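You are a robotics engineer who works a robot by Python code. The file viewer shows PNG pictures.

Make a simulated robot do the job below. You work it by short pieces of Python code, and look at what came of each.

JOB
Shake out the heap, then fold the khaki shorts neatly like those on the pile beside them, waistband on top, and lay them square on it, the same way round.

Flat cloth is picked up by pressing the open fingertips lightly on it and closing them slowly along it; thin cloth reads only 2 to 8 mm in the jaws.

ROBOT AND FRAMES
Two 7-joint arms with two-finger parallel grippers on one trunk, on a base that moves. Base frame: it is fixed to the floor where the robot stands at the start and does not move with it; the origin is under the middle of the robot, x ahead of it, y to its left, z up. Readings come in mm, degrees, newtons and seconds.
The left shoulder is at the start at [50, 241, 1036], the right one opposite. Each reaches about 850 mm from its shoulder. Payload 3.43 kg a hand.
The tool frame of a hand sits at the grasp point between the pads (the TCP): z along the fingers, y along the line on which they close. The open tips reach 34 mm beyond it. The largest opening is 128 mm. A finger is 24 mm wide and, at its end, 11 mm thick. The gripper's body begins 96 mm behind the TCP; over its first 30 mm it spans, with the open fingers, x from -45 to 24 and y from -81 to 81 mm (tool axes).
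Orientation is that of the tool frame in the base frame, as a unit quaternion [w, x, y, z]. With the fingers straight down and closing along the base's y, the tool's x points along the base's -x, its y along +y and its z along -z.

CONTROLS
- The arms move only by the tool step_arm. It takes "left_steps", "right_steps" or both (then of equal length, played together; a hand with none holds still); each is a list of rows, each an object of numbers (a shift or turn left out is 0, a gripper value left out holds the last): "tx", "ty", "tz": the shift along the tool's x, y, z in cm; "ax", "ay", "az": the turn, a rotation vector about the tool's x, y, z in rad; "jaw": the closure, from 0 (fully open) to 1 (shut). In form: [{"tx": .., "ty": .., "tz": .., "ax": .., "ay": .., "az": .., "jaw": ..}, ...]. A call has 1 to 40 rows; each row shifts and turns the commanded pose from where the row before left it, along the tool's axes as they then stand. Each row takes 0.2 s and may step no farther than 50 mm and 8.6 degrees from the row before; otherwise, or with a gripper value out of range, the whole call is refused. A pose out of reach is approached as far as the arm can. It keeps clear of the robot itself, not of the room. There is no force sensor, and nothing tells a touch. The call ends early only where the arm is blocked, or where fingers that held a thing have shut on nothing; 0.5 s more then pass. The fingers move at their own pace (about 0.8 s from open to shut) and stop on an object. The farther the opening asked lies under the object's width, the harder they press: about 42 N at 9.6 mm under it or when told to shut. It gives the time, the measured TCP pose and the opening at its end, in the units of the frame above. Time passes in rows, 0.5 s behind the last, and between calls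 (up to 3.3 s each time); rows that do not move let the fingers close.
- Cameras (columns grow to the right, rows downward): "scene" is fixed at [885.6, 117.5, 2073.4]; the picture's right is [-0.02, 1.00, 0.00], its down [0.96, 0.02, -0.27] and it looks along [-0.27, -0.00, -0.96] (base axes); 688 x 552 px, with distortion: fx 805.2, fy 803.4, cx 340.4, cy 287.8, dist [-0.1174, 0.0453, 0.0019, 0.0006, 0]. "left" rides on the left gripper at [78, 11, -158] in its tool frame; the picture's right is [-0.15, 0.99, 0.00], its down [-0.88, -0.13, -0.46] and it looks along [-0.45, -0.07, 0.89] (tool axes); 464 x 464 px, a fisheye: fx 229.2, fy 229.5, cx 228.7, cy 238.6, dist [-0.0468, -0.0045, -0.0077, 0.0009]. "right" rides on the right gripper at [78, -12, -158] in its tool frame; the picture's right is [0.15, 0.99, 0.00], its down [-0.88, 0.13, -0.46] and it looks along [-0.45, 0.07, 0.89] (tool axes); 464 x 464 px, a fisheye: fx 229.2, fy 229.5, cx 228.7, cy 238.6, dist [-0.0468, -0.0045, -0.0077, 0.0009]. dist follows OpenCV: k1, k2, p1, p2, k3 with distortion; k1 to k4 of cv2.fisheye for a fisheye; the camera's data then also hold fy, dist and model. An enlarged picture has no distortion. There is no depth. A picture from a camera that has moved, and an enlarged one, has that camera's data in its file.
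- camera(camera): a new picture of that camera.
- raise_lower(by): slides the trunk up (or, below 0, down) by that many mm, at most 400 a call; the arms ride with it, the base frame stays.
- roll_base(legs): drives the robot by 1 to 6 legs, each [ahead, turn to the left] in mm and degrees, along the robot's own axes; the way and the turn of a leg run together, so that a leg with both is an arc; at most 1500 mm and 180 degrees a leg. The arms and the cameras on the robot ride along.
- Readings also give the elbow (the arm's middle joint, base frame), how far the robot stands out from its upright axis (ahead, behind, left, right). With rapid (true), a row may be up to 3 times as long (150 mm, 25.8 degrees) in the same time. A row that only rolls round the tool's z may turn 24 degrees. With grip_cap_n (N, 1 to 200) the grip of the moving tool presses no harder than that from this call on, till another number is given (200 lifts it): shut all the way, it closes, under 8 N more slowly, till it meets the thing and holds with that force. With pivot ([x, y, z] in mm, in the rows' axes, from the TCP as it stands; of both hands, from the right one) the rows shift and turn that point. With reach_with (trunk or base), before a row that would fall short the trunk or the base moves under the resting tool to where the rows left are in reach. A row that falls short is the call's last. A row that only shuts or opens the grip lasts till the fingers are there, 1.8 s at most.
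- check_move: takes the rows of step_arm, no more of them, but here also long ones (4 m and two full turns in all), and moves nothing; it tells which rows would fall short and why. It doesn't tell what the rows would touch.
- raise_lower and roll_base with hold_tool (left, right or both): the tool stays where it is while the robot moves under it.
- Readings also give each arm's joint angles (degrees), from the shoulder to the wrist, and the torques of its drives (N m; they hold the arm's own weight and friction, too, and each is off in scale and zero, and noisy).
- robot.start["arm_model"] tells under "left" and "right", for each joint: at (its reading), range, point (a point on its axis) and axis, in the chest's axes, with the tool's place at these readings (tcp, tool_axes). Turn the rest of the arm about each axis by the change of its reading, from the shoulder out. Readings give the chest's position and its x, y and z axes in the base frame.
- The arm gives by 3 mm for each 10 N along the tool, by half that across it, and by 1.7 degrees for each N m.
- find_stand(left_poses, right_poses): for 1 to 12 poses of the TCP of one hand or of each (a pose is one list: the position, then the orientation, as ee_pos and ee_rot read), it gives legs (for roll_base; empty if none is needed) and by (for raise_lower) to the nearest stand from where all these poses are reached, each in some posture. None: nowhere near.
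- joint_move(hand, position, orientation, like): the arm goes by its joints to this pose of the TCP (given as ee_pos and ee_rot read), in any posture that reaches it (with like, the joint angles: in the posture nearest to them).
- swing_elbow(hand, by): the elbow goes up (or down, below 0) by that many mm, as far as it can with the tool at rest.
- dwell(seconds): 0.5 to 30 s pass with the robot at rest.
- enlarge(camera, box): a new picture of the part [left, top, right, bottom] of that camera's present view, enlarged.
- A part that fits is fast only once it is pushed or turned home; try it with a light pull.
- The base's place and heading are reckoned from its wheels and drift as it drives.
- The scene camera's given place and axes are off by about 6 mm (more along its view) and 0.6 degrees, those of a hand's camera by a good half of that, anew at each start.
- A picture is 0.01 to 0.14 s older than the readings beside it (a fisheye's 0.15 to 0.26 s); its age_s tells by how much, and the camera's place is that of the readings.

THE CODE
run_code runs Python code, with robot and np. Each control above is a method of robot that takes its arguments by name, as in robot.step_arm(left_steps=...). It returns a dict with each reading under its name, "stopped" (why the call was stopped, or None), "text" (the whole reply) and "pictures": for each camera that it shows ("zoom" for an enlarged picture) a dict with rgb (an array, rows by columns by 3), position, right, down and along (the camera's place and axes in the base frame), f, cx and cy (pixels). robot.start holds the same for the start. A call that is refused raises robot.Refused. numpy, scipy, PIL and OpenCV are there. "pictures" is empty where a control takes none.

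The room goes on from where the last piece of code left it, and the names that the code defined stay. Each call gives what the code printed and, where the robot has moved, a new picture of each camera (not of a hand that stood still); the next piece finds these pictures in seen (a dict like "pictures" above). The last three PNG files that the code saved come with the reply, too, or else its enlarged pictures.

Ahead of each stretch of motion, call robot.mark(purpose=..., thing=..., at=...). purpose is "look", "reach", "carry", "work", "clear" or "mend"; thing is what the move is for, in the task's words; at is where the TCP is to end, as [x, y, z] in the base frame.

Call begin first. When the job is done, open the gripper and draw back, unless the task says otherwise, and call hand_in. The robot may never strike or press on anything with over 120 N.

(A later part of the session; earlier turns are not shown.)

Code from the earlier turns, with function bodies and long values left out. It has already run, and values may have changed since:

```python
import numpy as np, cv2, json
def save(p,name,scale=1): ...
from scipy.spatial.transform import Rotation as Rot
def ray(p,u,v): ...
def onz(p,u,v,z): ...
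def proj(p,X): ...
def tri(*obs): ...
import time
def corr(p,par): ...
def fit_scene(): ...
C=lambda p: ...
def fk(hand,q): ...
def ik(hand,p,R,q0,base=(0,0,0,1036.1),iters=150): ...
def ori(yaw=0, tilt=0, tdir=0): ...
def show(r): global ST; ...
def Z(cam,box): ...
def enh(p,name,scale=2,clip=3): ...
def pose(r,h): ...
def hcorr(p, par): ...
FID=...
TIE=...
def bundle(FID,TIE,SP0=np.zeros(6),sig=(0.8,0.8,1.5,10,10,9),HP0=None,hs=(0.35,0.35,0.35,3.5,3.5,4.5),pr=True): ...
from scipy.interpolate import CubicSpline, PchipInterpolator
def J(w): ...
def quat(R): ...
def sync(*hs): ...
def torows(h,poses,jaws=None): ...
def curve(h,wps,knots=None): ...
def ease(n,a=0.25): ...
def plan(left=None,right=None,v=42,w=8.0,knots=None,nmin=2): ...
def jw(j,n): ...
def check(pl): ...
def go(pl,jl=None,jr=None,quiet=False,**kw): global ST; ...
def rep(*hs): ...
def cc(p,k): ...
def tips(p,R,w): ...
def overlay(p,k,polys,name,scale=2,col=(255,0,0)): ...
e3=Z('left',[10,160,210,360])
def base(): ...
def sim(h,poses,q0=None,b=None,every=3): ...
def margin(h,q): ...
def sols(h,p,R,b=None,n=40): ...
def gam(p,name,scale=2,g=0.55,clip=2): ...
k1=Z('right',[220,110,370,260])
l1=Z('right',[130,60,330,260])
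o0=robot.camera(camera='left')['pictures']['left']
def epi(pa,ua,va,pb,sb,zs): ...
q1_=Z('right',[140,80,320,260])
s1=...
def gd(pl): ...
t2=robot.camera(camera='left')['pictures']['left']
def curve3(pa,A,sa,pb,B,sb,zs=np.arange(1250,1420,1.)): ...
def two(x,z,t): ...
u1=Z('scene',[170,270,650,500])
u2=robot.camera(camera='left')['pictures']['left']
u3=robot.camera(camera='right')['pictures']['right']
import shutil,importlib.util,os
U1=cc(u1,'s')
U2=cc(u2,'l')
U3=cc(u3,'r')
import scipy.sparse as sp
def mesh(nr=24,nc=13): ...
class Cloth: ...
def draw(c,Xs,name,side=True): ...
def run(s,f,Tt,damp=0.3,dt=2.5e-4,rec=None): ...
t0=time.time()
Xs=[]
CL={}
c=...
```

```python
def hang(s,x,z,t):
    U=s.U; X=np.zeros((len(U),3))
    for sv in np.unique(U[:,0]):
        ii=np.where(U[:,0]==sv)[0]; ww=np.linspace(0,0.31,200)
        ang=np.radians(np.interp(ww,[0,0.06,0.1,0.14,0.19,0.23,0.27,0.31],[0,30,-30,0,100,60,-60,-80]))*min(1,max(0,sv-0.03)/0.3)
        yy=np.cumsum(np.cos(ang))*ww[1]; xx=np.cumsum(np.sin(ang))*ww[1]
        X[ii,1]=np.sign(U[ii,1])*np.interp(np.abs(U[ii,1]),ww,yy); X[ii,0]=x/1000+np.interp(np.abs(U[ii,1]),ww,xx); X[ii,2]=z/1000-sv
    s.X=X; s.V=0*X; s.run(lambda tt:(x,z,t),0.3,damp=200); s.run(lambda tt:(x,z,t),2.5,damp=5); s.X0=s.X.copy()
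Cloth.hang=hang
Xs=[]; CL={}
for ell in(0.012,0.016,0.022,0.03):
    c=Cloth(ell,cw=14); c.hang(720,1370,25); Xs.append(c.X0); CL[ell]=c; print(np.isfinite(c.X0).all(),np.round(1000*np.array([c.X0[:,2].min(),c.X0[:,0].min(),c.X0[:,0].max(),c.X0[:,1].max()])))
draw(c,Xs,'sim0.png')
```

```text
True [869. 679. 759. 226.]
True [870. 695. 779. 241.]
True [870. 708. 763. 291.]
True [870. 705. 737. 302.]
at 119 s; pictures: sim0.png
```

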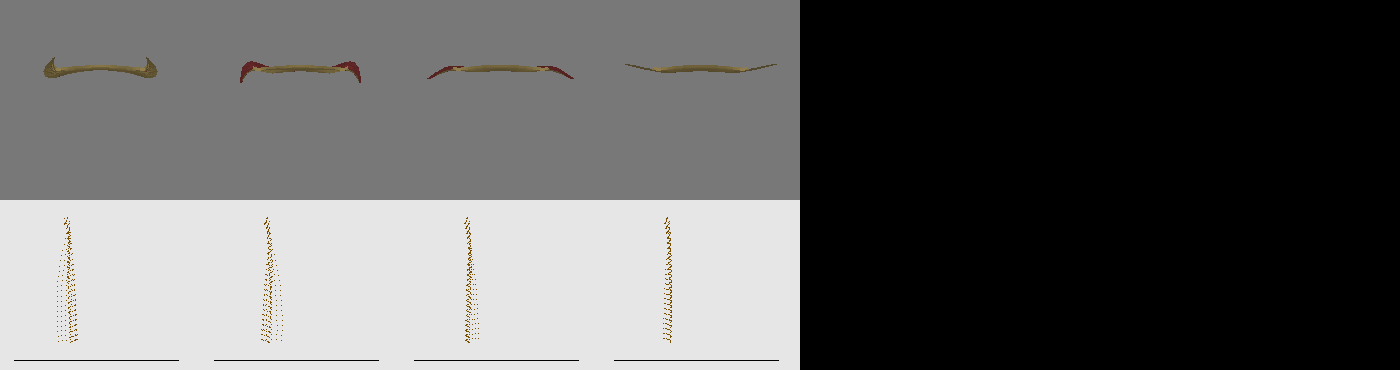

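```python
def traj(start,seq):
    P=np.array([start]+list(seq)+[seq[-1]]*6,float); t=np.arange(len(P))*0.2; tt=np.arange(0,t[-1],0.0025)
    Y=np.stack([np.interp(tt,t,P[:,k]) for k in range(3)],1); k=np.ones(40)/40
    for _ in range(2): Y=np.stack([np.convolve(np.r_[np.full(39,Y[0,j]),Y[:,j]],k,'valid') for j in range(3)],1)
    return lambda q: Y[min(len(Y)-1,int(q/0.0025+0.5))], t[-1]-0.6
def trial(seq,name,cases=((0.012,0.),(0.016,0.),(0.012,1.3),(0.016,1.3)),start=(720,1370,25),t0=0.6,dtp=0.2,nf=6):
    f,Tt=traj(start,seq); Xs=[]
    print('steps',np.round(np.linalg.norm(np.diff(np.array([start]+seq,float)[:,:2],axis=0),axis=1)).tolist())
    for ell,drag in cases:
        c=CL[ell]; c.X=c.X0.copy(); c.V=0*c.X; c.drag=drag
        out=c.run(f,Tt,rec=0.05); Xs+=[out[min(len(out)-1,int((t0+i*dtp)/0.05))] for i in range(nf)]+[c.X.copy()]
        hem=c.U[:,0]>0.47; print(ell,drag,'max x',round(1000*max(o[:,0].max() for o in out)),'min x',round(1000*min(o[:,0].min() for o in out)),'final hem x',np.round(1000*c.X[hem,0].min()),np.round(1000*c.X[hem,0].max()),'half width',np.round(1000*c.X[:,1].max()))
    draw(c,Xs,name)
QS=[(760,1365,30),(820,1355,38),(890,1345,48),(960,1335,58),(1010,1320,66),(1035,1300,70),(1030,1270,70)]+[(1030-500*s,1270-435*np.sin(s*np.pi/2)**1.1,70-55*s) for s in np.linspace(0.07,1,14)]
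trial(QS,'simA.png',t0=1.4,dtp=0.4)
FL=[(640,1375,22),(590,1375,20),(640,1375,25),(785,1375,40),(930,1360,55),(960,1240,60),(910,1105,55),(800,1005,45),(690,920,35),(620,875,28),(575,850,22),(545,838,18)]
trial(FL,'simB.png',t0=0.9,dtp=0.2)
```

```text
steps [40.0, 61.0, 71.0, 71.0, 52.0, 32.0, 30.0, 52.0, 57.0, 58.0, 58.0, 57.0, 55.0, 53.0, 50.0, 47.0, 44.0, 41.0, 39.0, 37.0, 36.0]
0.012 0.0 max x 1170 min x 516 final hem x 987.0 1001.0 half width 240.0
0.016 0.0 max x 1184 min x 522 final hem x 992.0 998.0 half width 299.0
0.012 1.3 max x 1168 min x 521 final hem x 909.0 996.0 half width 216.0
0.016 1.3 max x 1194 min x 516 final hem x 988.0 990.0 half width 300.0
steps [80.0, 50.0, 50.0, 145.0, 146.0, 124.0, 144.0, 149.0, 139.0, 83.0, 51.0, 32.0]
0.012 0.0 max x 1309 min x 433 final hem x 814.0 922.0 half width 200.0
0.016 0.0 max x 1312 min x 429 final hem x 886.0 975.0 half width 221.0
0.012 1.3 max x 1204 min x 447 final hem x 907.0 962.0 half width 290.0
0.016 1.3 max x 1183 min x 456 final hem x 927.0 928.0 half width 296.0
at 119 s; pictures: simA.png, simB.png
```

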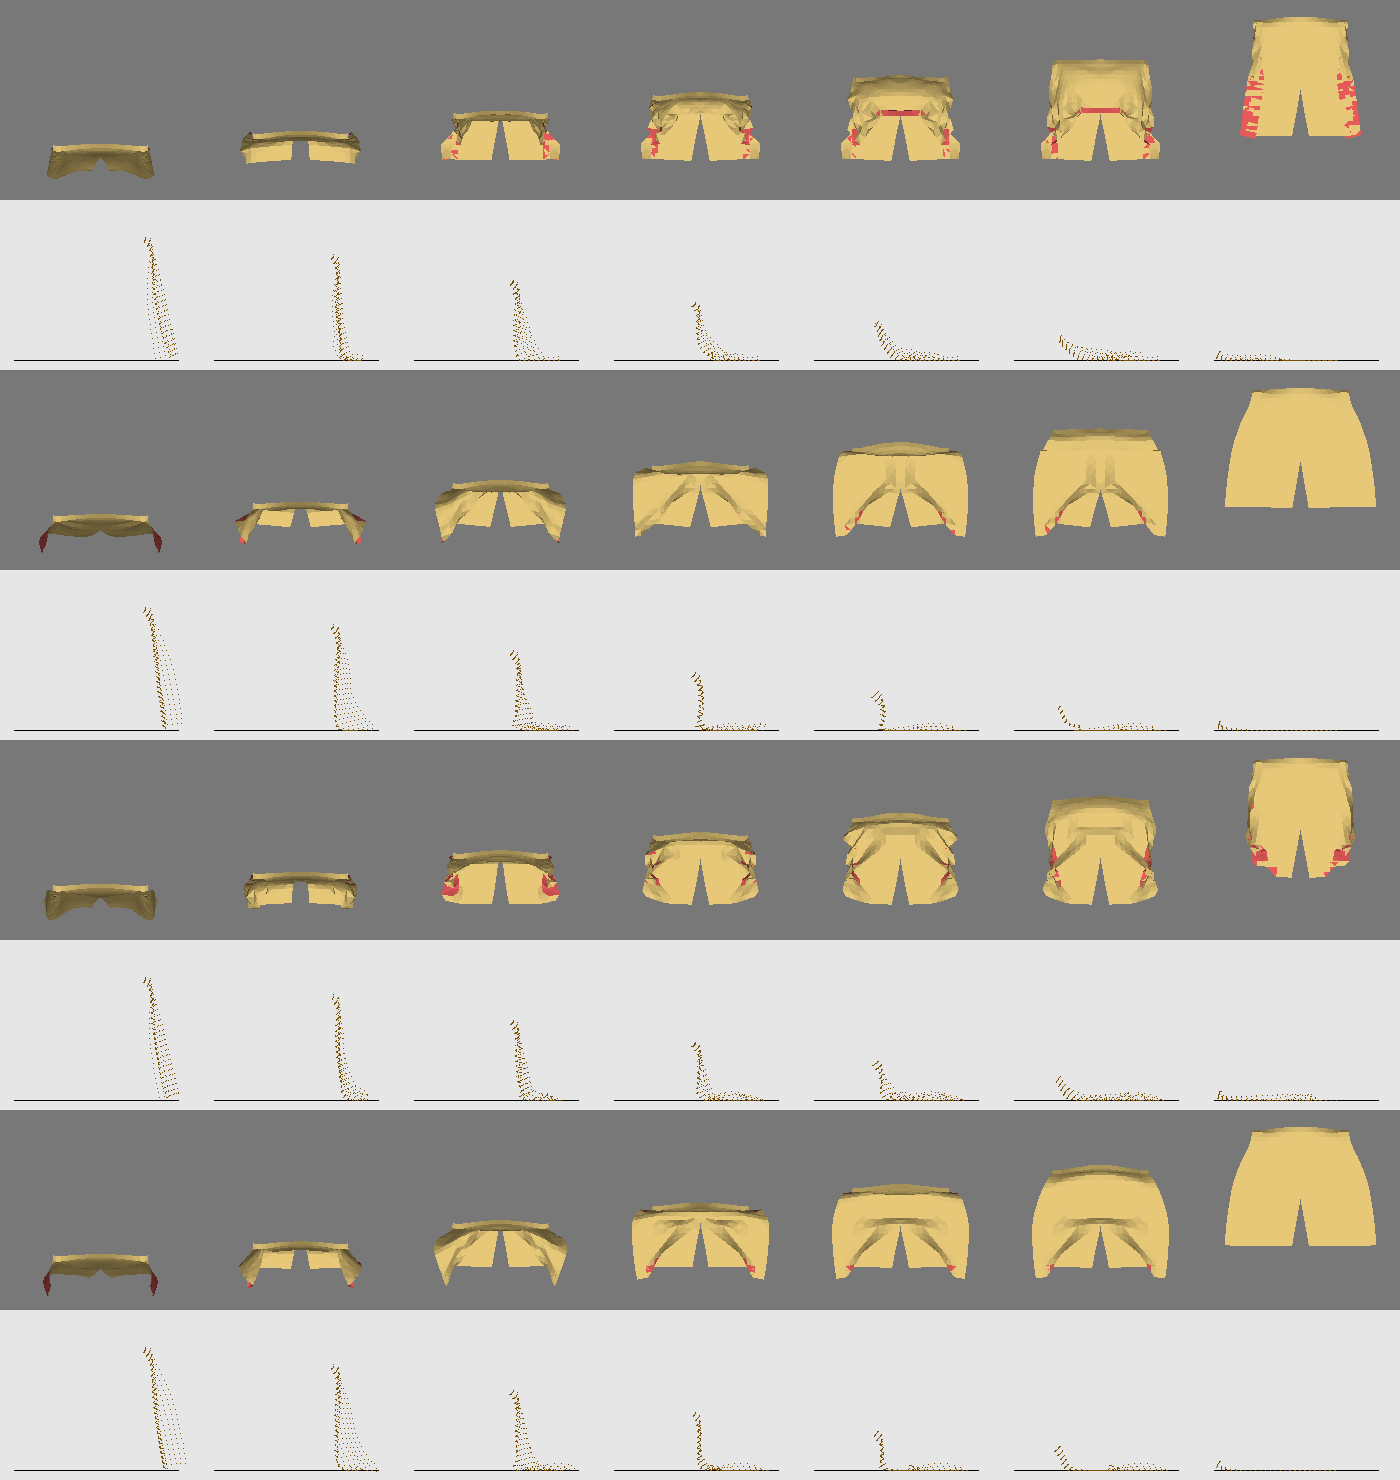

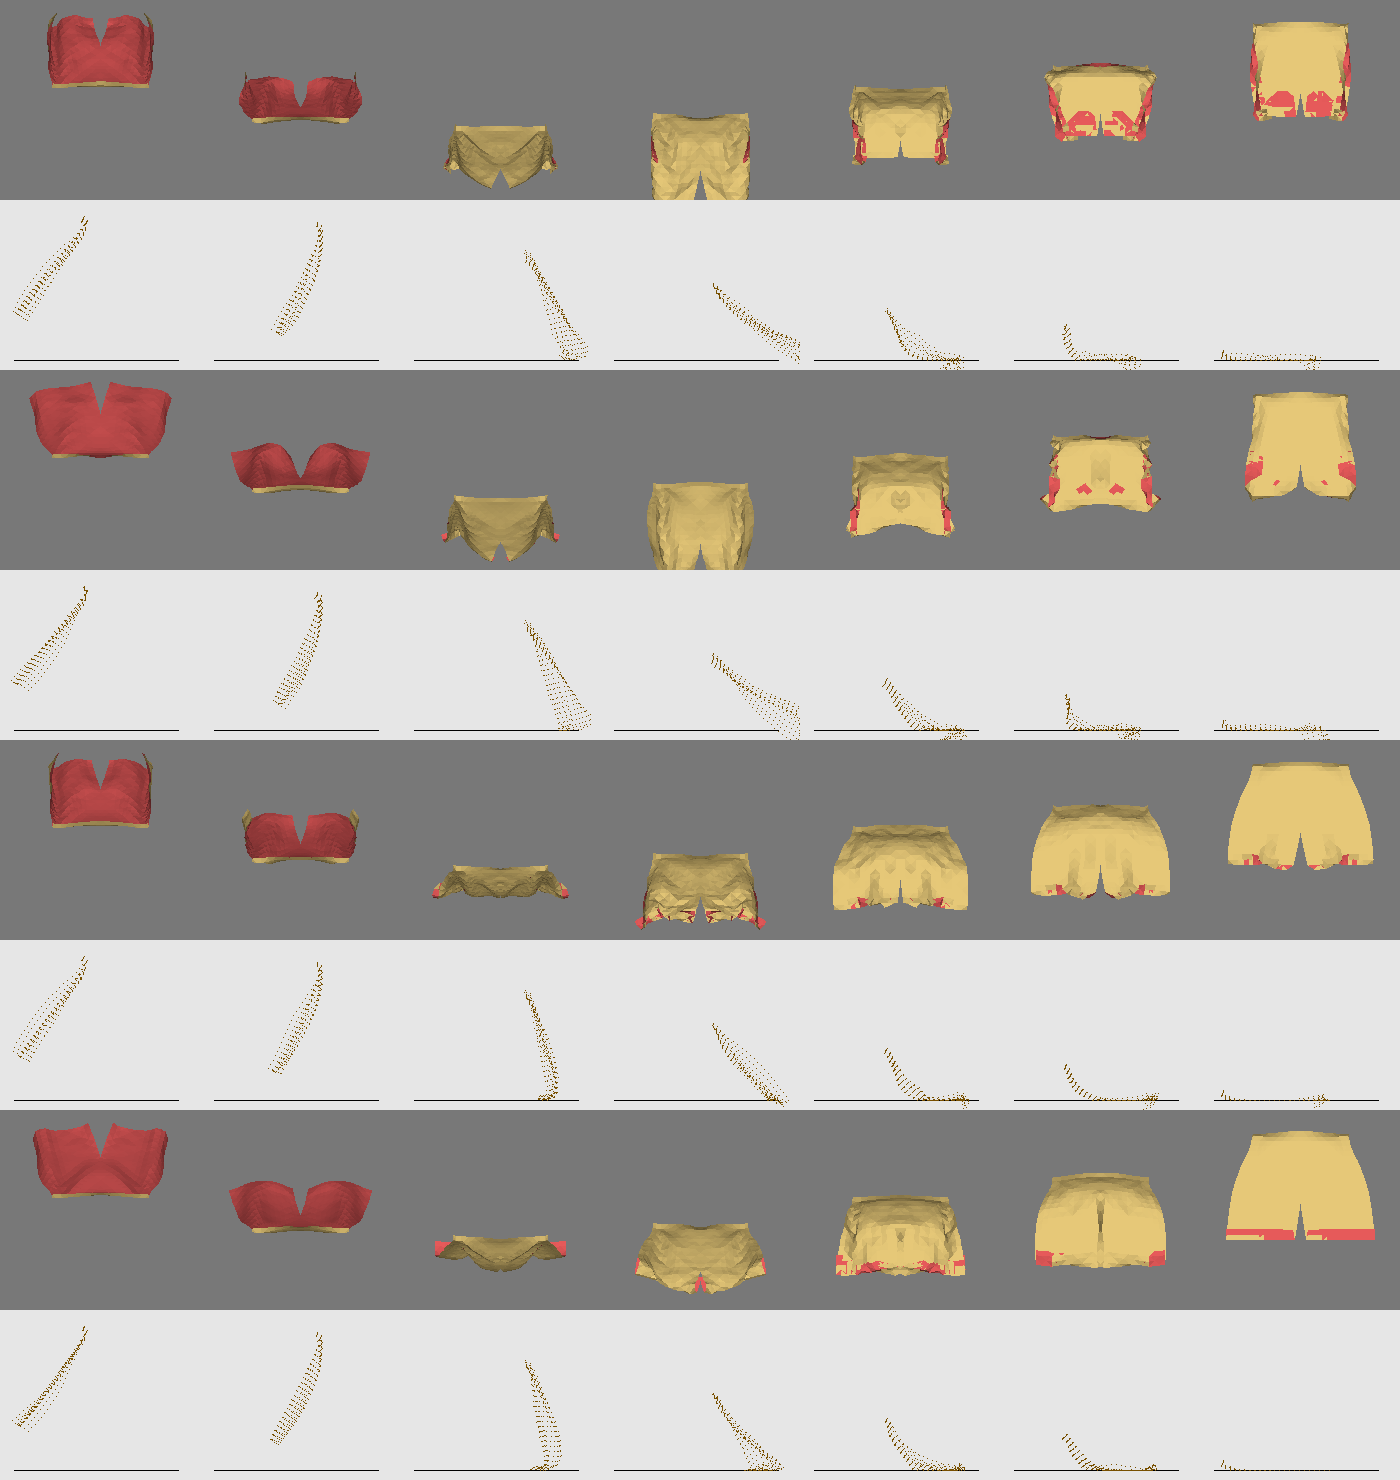

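```python
def lay(p=1.0,n=13):
    return [(760,1366,30),(820,1358,38),(890,1350,48),(955,1342,58),(1005,1330,66),(1030,1305,70),(1025,1262,68)]+[(1025-470*s,1262-412*(1-(1-s)**p),68-48*s) for s in np.linspace(1/n,1,n)]
trial(lay(1.15),'simA.png',t0=1.4,dtp=0.4)
seq=lay(1.15)
pl={'left':[two(*s)[0] for s in seq],'right':[two(*s)[1] for s in seq]}
r=check(pl); _=sim('left',pl['left']); _=sim('right',pl['right'])
```

```text
steps [40.0, 61.0, 70.0, 65.0, 51.0, 35.0, 43.0, 51.0, 51.0, 51.0, 50.0, 50.0, 49.0, 49.0, 48.0, 48.0, 47.0, 46.0, 45.0, 42.0]
0.012 0.0 max x 1163 min x 544 final hem x 1014.0 1020.0 half width 258.0
0.016 0.0 max x 1177 min x 546 final hem x 1015.0 1019.0 half width 298.0
0.012 1.3 max x 1159 min x 542 final hem x 972.0 1026.0 half width 237.0
0.016 1.3 max x 1186 min x 542 final hem x 1013.0 1023.0 half width 263.0
20 rows; every row is in reach
0 [137.0, 34.0, -97.0, 73.0, -77.0, 97.0, -50.0] e0.0
3 [122.0, 28.0, -102.0, 60.0, -100.0, 59.0, -52.0] e0.0
6 [111.0, 25.0, -107.0, 56.0, -116.0, 39.0, -39.0] e0.1
9 [113.0, 40.0, -111.0, 90.0, -125.0, 51.0, -21.0] e0.0
12 [110.0, 49.0, -115.0, 112.0, -128.0, 59.0, -11.0] e0.0
15 [103.0, 55.0, -121.0, 127.0, -133.0, 63.0, -3.0] e0.0
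18 [93.0, 56.0, -127.0, 136.0, -141.0, 66.0, 6.0] e0.0
19 [90.0, 56.0, -129.0, 138.0, -143.0, 66.0, 8.0] e0.0
0 [146.0, 15.0, -116.0, 66.0, -59.0, 85.0, -47.0] e0.0
3 [131.0, 7.0, -124.0, 51.0, -80.0, 51.0, -45.0] e0.0
6 [120.0, 2.0, -135.0, 46.0, -95.0, 32.0, -28.0] e0.3
9 [130.0, 9.0, -141.0, 84.0, -110.0, 36.0, 2.0] e0.1
12 [130.0, 13.0, -142.0, 106.0, -117.0, 41.0, 18.0] e0.1
15 [124.0, 13.0, -142.0, 120.0, -124.0, 47.0, 31.0] e0.1
18 [112.0, 11.0, -143.0, 128.0, -131.0, 52.0, 42.0] e0.0
19 [108.0, 10.0, -143.0, 130.0, -133.0, 54.0, 45.0] e0.0
at 122 s; pictures: scene, simA.png
```

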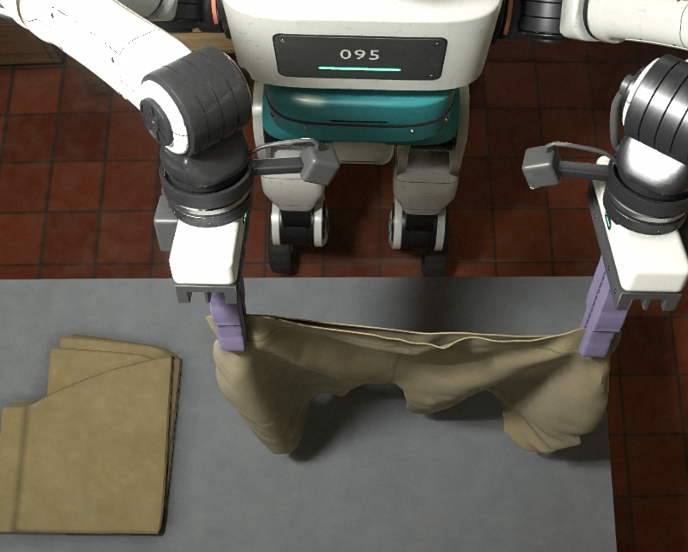

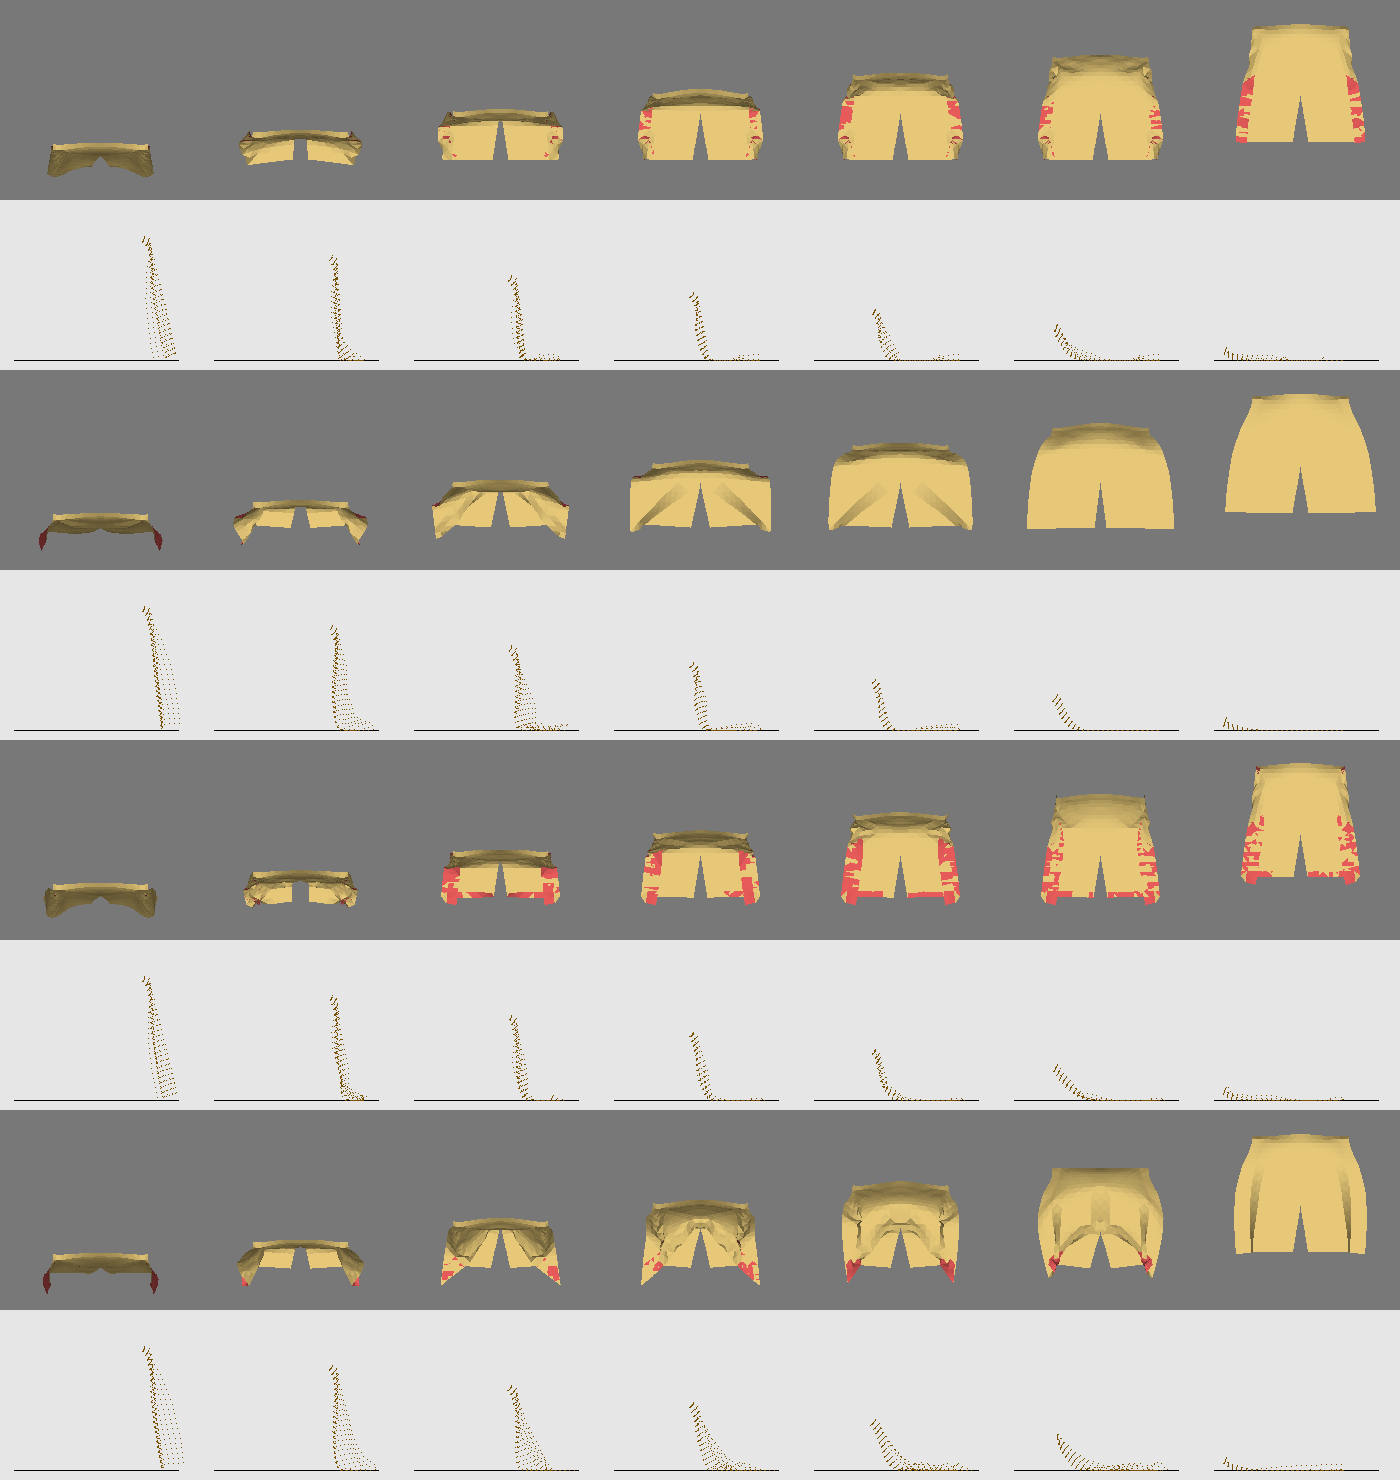

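```python
robot.mark(purpose='work',thing='lay the shaken shorts out flat on the table',at=[555,337,845])
pl={h:pl[h][:18] for h in pl}
r=go(pl,rapid=True)
```

```text
left pos [625.8 335.9 898. ] err [-1.5 -1.1  0.1] aerr 0.2 w 3.1 q [96.7, 56.0, -124.8, 133.9, -138.8, 65.5, 3.8] elbow [456.0, 603.0, 1232.0]
right pos [627.2   3.7 898.7] err [-0.1 -0.3  0.8] aerr 0.4 w 3.8 q [103.9, 24.1, -129.0, 126.6, -130.3, 65.0, 25.5] elbow [542.0, -241.0, 1279.0]
t 126.4 chest [213.0, 116.9, 1221.4] base [211.5, 114.6, -0.8]
at 126 s; pictures: scene, right, left
```

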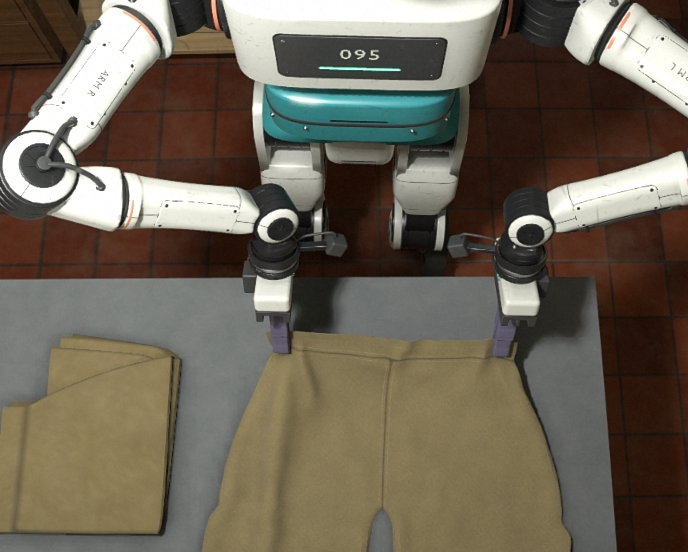

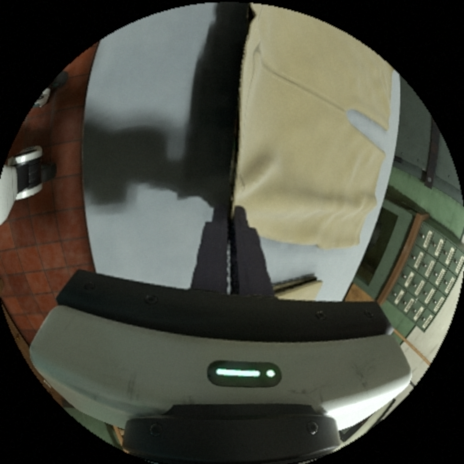

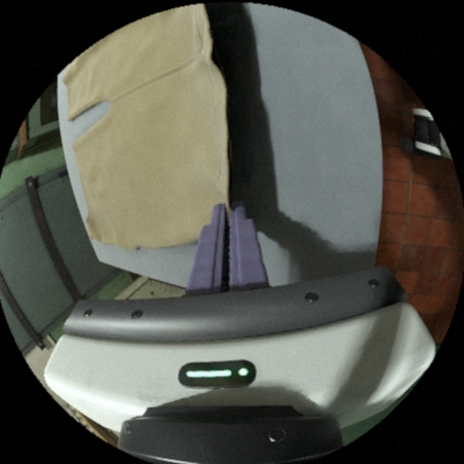

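```python
def ortho(p,k,z=803,xr=(480,1180),yr=(-480,540),s=1.0,grid=True):
    xs=np.arange(xr[0],xr[1],1/s); ys=np.arange(yr[0],yr[1],1/s); Xg,Yg=np.meshgrid(xs,ys,indexing='ij')
    q=cc(p,k); P=np.c_[Xg.ravel(),Yg.ravel(),np.full(Xg.size,z)]; uv=proj(q,P); uv[((P-q['position'])@q['along'])<0]=-9
    im=cv2.remap(np.ascontiguousarray(p['rgb']),uv[:,0].reshape(Xg.shape).astype(np.float32),uv[:,1].reshape(Xg.shape).astype(np.float32),cv2.INTER_CUBIC)
    im=(255*(im/255.)**0.75).astype(np.uint8)
    if grid:
        for x in range(int(np.ceil(xr[0]/100)*100),xr[1],100):
            cv2.putText(im,str(x),(2,int((x-xr[0])*s)-2),0,0.4,(255,255,0),1)
            for y in range(int(np.ceil(yr[0]/100)*100),yr[1],100):
                cv2.drawMarker(im,(int(round((y-yr[0])*s)),int(round((x-xr[0])*s))),(0,255,255),cv2.MARKER_CROSS,7,1)
        for y in range(int(np.ceil(yr[0]/100)*100),yr[1],100): cv2.putText(im,str(y),(int((y-yr[0])*s)-12,12),0,0.4,(255,255,0),1)
    return im
v1=Z('right',[235,60,405,260]); v2=Z('left',[55,60,235,260]); v3=Z('scene',[170,300,600,552])
gam(v1,'v1.png',2,0.9); gam(v2,'v2.png',2,0.9)
save(np.vstack([ortho(v3,'s',yr=(-300,540),xr=(560,1180)),np.hstack([ortho(v1,'r',yr=(-250,170),xr=(560,1180)),ortho(v2,'l',yr=(170,590),xr=(560,1180))])]),'v3.png')
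```

```text
at 127 s; pictures: v1.png, v2.png, v3.png
```

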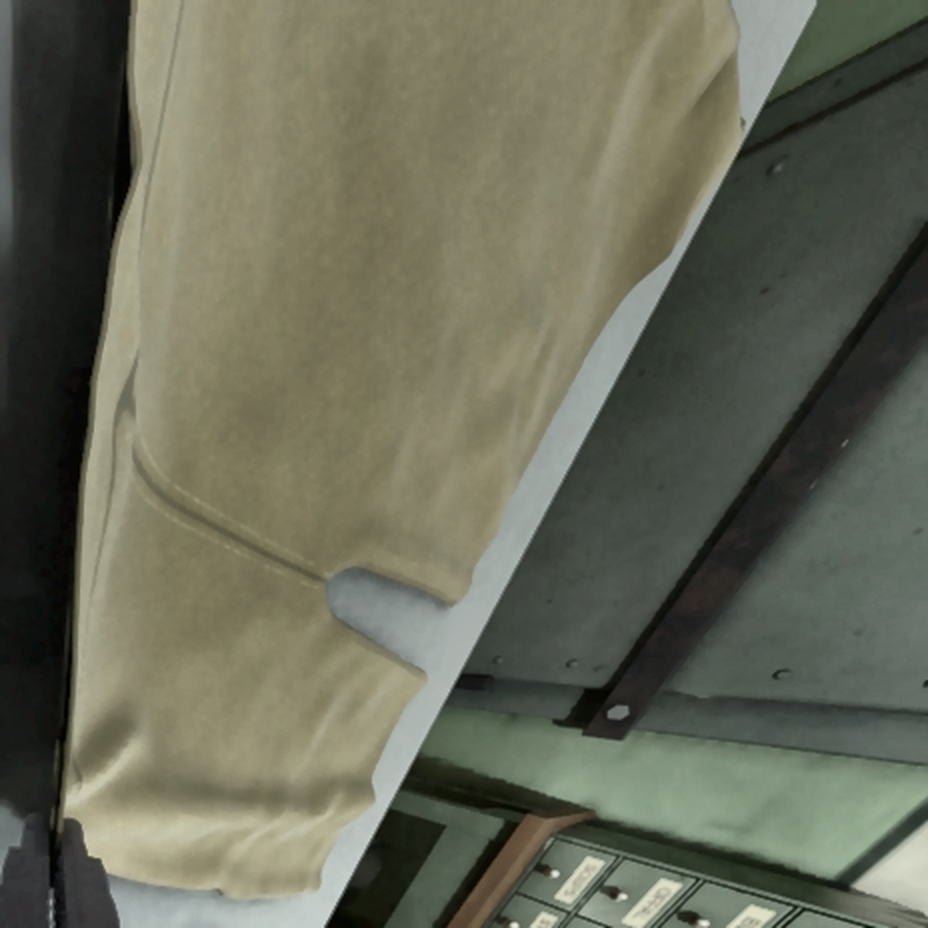

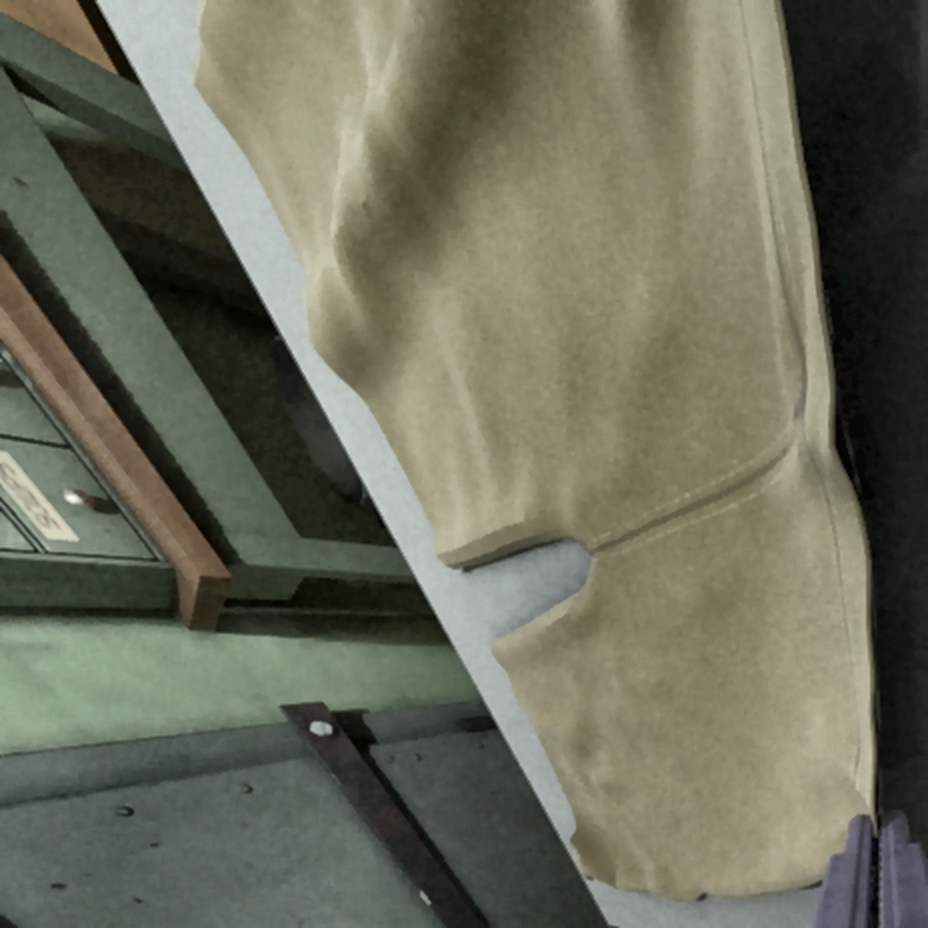

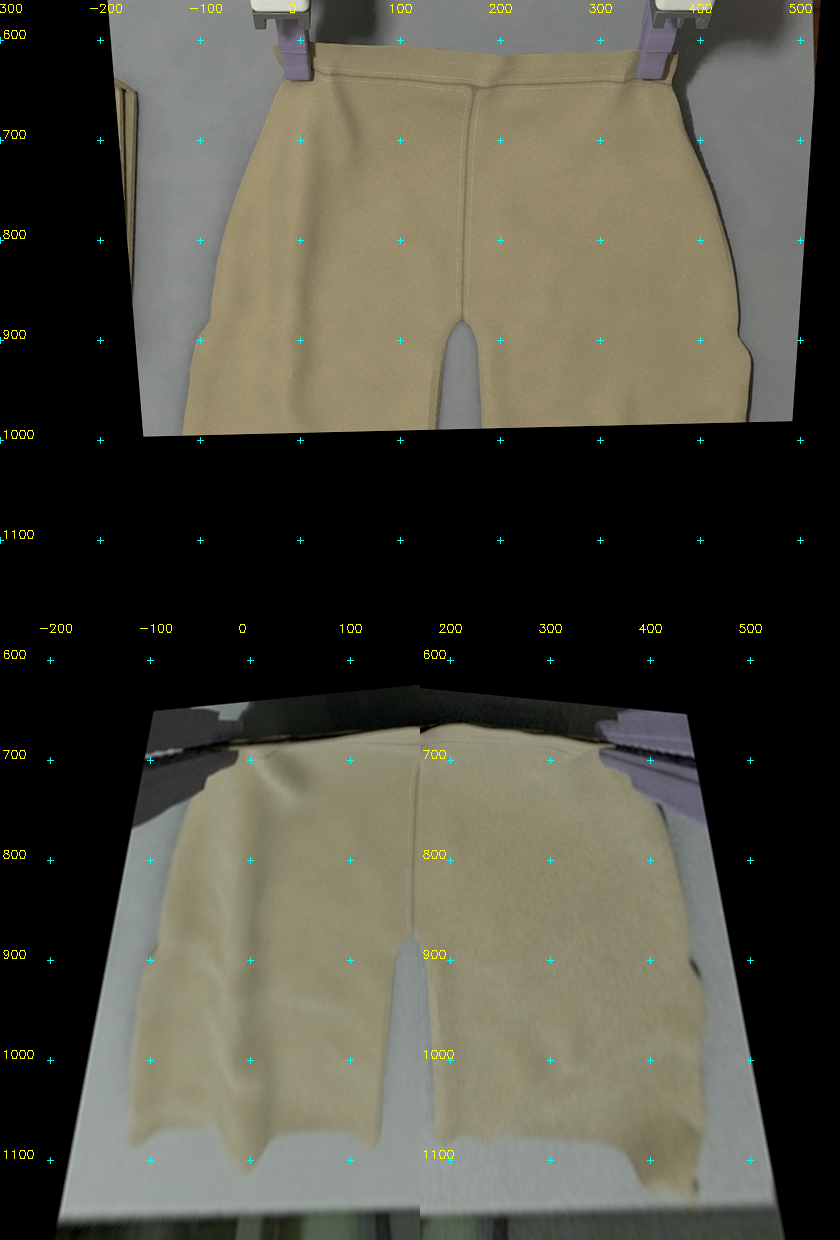

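```python
h=lambda a:(a+0.5)/2-0.5
TIE['corner']+=[(q1_,h(667),h(483),'r'),(s1,h(850),h(492),'r'),(l1,h(119),h(706),'r'),(u2,h(754),h(412),'l'),(t2,h(822),h(432),'l'),(e3,h(780),h(36),'l')]
TIE['crotch']=[(v1,h(327),h(582),'r'),(v2,h(595),h(552),'l'),(v3,)+tuple(proj(cc(v3,'s'),[879,163,803])[0])+('s',)]
TIE['ihemR']=[(v1,h(426),h(676),'r'),(v2,h(440),h(556),'l')]
TIE['ihemL']=[(v1,h(466),h(595),'r'),(v2,h(491),h(645),'l')]
TIE['farcorner']=[(l1,h(762),h(799),'r'),(u2,h(397),h(408),'l'),(o0,h(247),h(93),'l'),(k1,h(587),h(703),'r')]
SP,HP,PT=bundle(FID,TIE)
```

```text
cost 36.0 S [-0.86, 0.06, 0.29, 4.53, -0.59, 0.03] L [0.23, -0.28, 0.35, -2.41, 3.99, 6.42] R [-0.29, 0.17, -0.01, -1.24, 1.04, -0.79]
corner [497.8 513.1 795.3] [0.7 1.  2.1] [0.3, 0.8, 0.5, 0.7, 2.1, 0.1, 1.7, 1.1]
V1 [580.7  68.8 810. ] [0.8 0.8 2.2] [0.5, 0.8, 0.7, 0.9]
V2 [614.1 169.4 813.1] [0.8 0.7 2. ] [0.2, 1.1, 1.2, 0.1]
T [614.   63.9 850.2] [0.8 0.8 2. ] [0.8, 0.8, 0.4, 0.6]
kink [634.4 146.2 817.2] [0.8 0.7 1.9] [0.1, 0.5, 1.4, 0.8]
hemin [828.1  -1.2 809.4] [1.4 1.  2.5] [0.2, 0.2]
hem1 [ 642.7 -373.6  825.4] [1.3 2.7 3.3] [0.1, 0.1]
hem2 [ 624.2 -360.2  823.2] [1.3 2.6 3.4] [0.1, 0.1]
hem3 [ 615.3 -347.3  807. ] [1.3 2.6 3.5] [0.4, 0.4]
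wbn [ 741.6 -440.   829.6] [1.6 2.9 3.2] [0.0, 0.0]
foldn [ 653.3 -176.5  829.9] [1.2 1.6 3.1] [0.8, 0.8]
crotch [878.9 162.7 800.4] [1.4 0.7 1.6] [1.0, 0.9, 0.4]
ihemR [1057.8  124.6  814.6] [5.6 1.  2.6] [0.3, 0.3]
ihemL [1061.   190.2  810.5] [5.6 0.9 2.7] [1.0, 1.0]
farcorner [1156.2  526.8  798.5] [1.7 1.4 2.3] [2.9, 2.2, 0.7, 4.7]
at 127 s; pictures: none, as the robot has not moved
```

```python
seq=[(600,880,24),(578,862,21),(562,849,19),(555,843,18),(555,843,18),(554,845,18)]
pl={'left':[two(*s)[0] for s in seq],'right':[two(*s)[1] for s in seq]}
r=check(pl)
if 'every row is in reach' in r['text']:
    j=[None]*4+[J(20),J(38)]
    go(pl,jl=j,jr=j)
    robot.mark(purpose='clear',thing='khaki shorts, laid out flat',at=[560,337,960])
    pl=plan(left=[two(543,885,12)[0],two(560,960,5)[0]],right=[two(543,885,12)[1],two(560,960,5)[1]],v=30)
    go(pl,jl=J(48),jr=J(48))
```

```text
6 rows; every row is in reach
left pos [553.3 336.  845.3] err [-0.7 -1.   0.3] aerr 0.2 w 38.1 q [87.6, 57.2, -125.6, 136.9, -139.9, 66.6, 5.3] elbow [450.0, 607.0, 1199.0]
right pos [554.4   3.5 846.1] err [ 0.4 -0.5  1.1] aerr 0.3 w 37.8 q [94.3, 24.6, -128.4, 129.6, -130.8, 67.2, 27.4] elbow [546.0, -244.0, 1227.0]
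t 129.1 chest [212.7, 116.8, 1218.2] base [211.5, 114.6, -0.8]
left pos [558.9 335.9 960.3] err [-1.1 -1.1  0.3] aerr 0.4 w 47.9 q [106.5, 59.3, -114.4, 134.1, -95.8, 75.4, -14.9] elbow [438.0, 612.0, 1263.0]
right pos [560.5   3.9 961.7] err [ 0.5 -0.1  1.7] aerr 0.3 w 47.9 q [109.9, 31.6, -115.8, 126.7, -90.2, 68.1, 1.4] elbow [518.0, -275.0, 1307.0]
t 130.6 chest [212.8, 116.8, 1221.9] base [211.5, 114.6, -0.8]
at 131 s; pictures: scene, right, left
```

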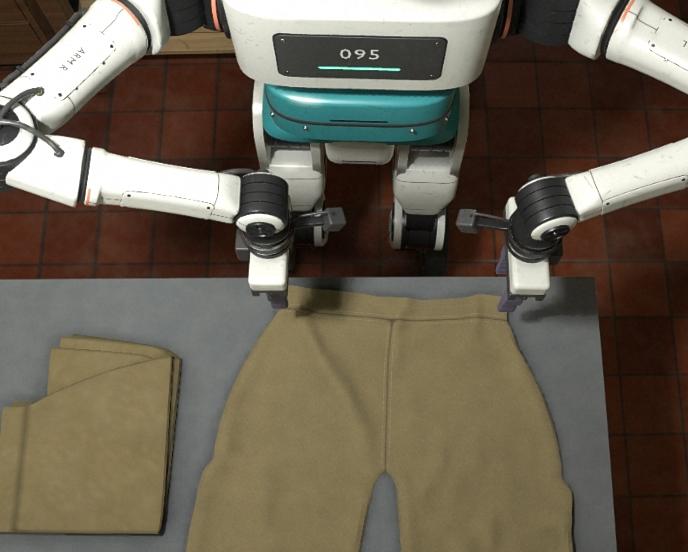

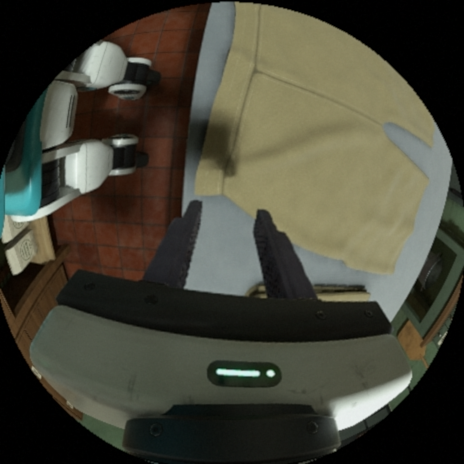

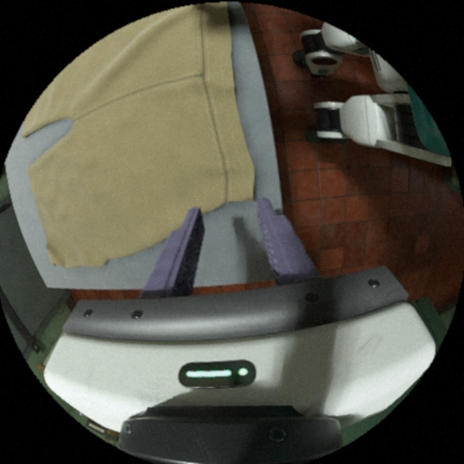

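```python
W0=dict(seen)
w1=Z('scene',[160,265,610,552]); w2=Z('left',[15,150,135,280]); w3=Z('right',[320,160,440,290])
kw=dict(xr=(480,1120),s=1.4)
save(ortho(w1,'s',yr=(-300,540),**kw),'w1.png')
save(np.hstack([ortho(W0['right'],'r',yr=(-300,165),**kw),ortho(W0['left'],'l',yr=(165,540),**kw)]),'w2.png')
save(np.hstack([w2['rgb'],w3['rgb']]),'w3.png',1.6)
```

```text
at 131 s; pictures: w1.png, w2.png, w3.png
```

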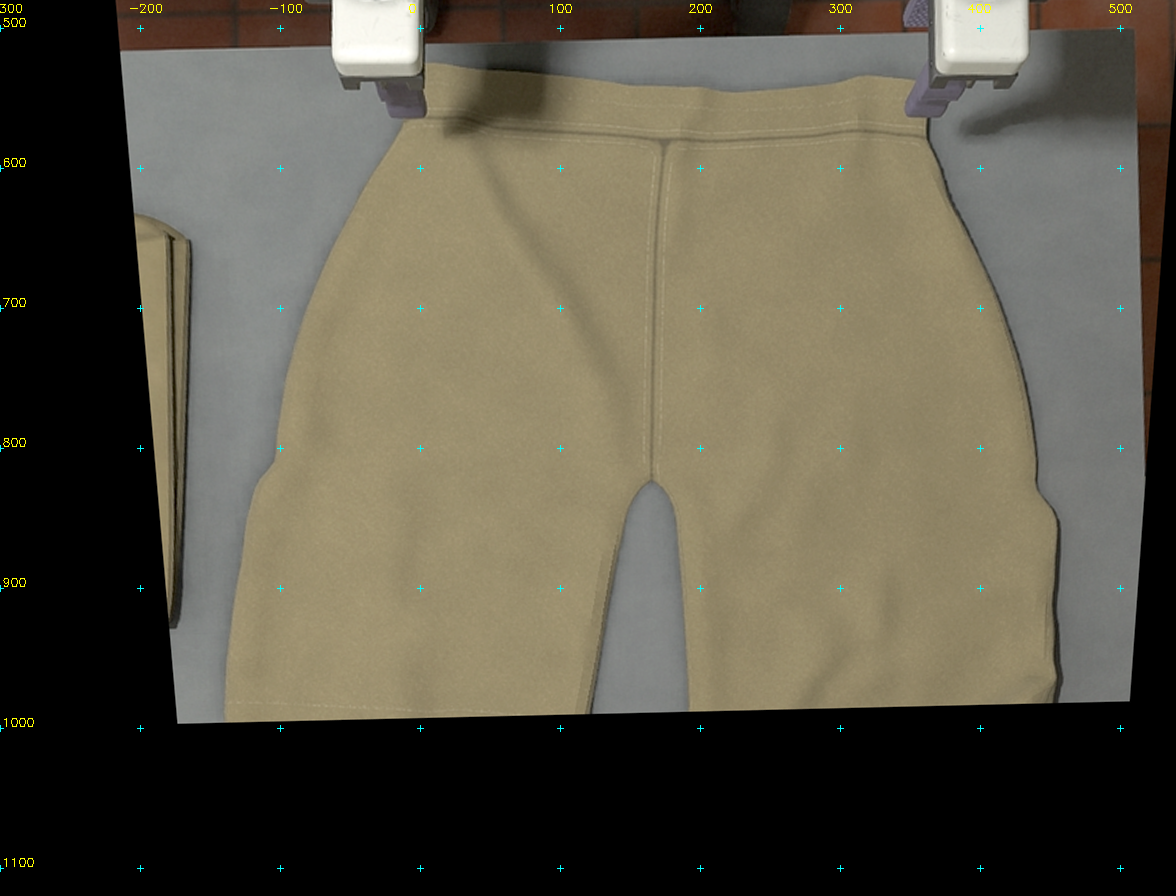

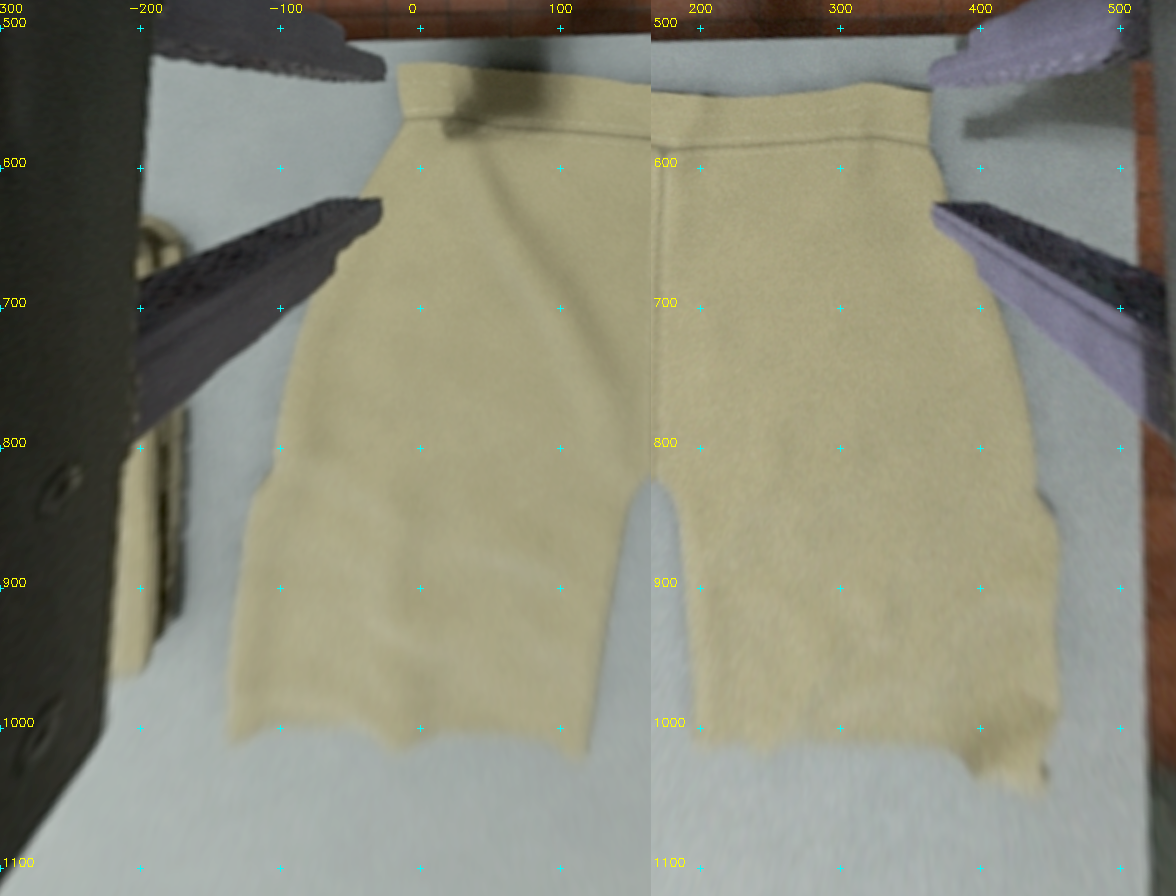

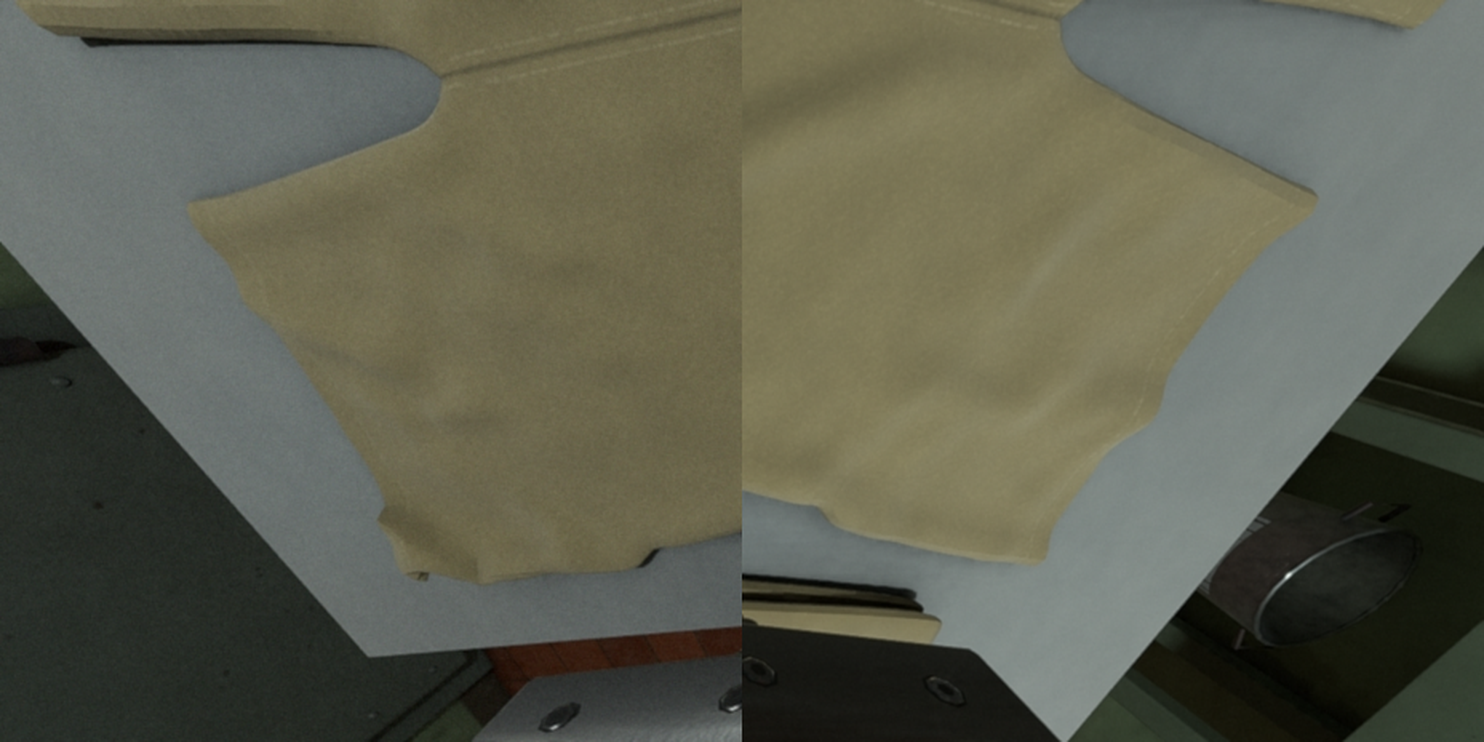

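```python
def shoulder(h,b):
    Rb=Rot.from_euler('z',b[2],degrees=True).as_matrix(); return Rb@np.array([50,241 if h=='left' else -241,0])+np.array([b[0],b[1],b[3]])
def mintilt(h,p,b,tdir,lim=600):
    for t in range(0,90):
        w=np.array(p)-236*ori(0,t,tdir)[:,2]
        if np.linalg.norm(w-shoulder(h,b))<lim: return t
for b in [(295,112,-14,1221),(295,112,-14,1130),(305,100,-12,1130),(310,90,-10,1130),(310,110,-20,1130),(310,70,-8,1130),(320,90,-10,1130)]:
    print(b,'F1 Rpinch',mintilt('right',[562,352,831],b,60),'Lpinch',mintilt('left',[955,442,831],b,0),'Lend',mintilt('left',[937,-118,850],b,0),mintilt('left',[937,-118,850],b,-35),'Lapex',mintilt('left',[946,161,1120],b,0),
      'F2 Rend',mintilt('right',[1045,-10,850],b,0),'Lend',mintilt('left',[1050,130,850],b,0))
r=robot.find_stand(left_poses=[[955,442,831]+quat(ori(180,10,0)),[937,-118,850]+quat(ori(180,35,-20)),[548,150,831]+quat(ori(-90))],right_poses=[[562,352,831]+quat(ori(180)),[550,0,845]+quat(ori(180)),[1045,-10,850]+quat(ori(-90,45,0))]); print(r['text'])
print('knee',tri((cc(W0['left'],'l'),330,121),(cc(w1,'s'),)+tuple(proj(cc(w1,'s'),[330,250,420])[0])))
```

```text
(295, 112, -14, 1221) F1 Rpinch 0 Lpinch 0 Lend None 33 Lapex 0 F2 Rend None Lend 28
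(295, 112, -14, 1130) F1 Rpinch 0 Lpinch 0 Lend 41 27 Lapex 4 F2 Rend 54 Lend 22
(305, 100, -12, 1130) F1 Rpinch 0 Lpinch 0 Lend 36 25 Lapex 3 F2 Rend 46 Lend 21
(310, 90, -10, 1130) F1 Rpinch 0 Lpinch 0 Lend 35 24 Lapex 3 F2 Rend 41 Lend 21
(310, 110, -20, 1130) F1 Rpinch 0 Lpinch 0 Lend 23 17 Lapex 0 F2 Rend 62 Lend 11
(310, 70, -8, 1130) F1 Rpinch 0 Lpinch 0 Lend 32 23 Lapex 4 F2 Rend 40 Lend 22
(320, 90, -10, 1130) F1 Rpinch 0 Lpinch 0 Lend 32 22 Lapex 1 F2 Rend 38 Lend 18
legs: None
by: None
knee (array([347.2, 246.8, 535.9]), [21.7, 21.7])
at 131 s; pictures: scene
```

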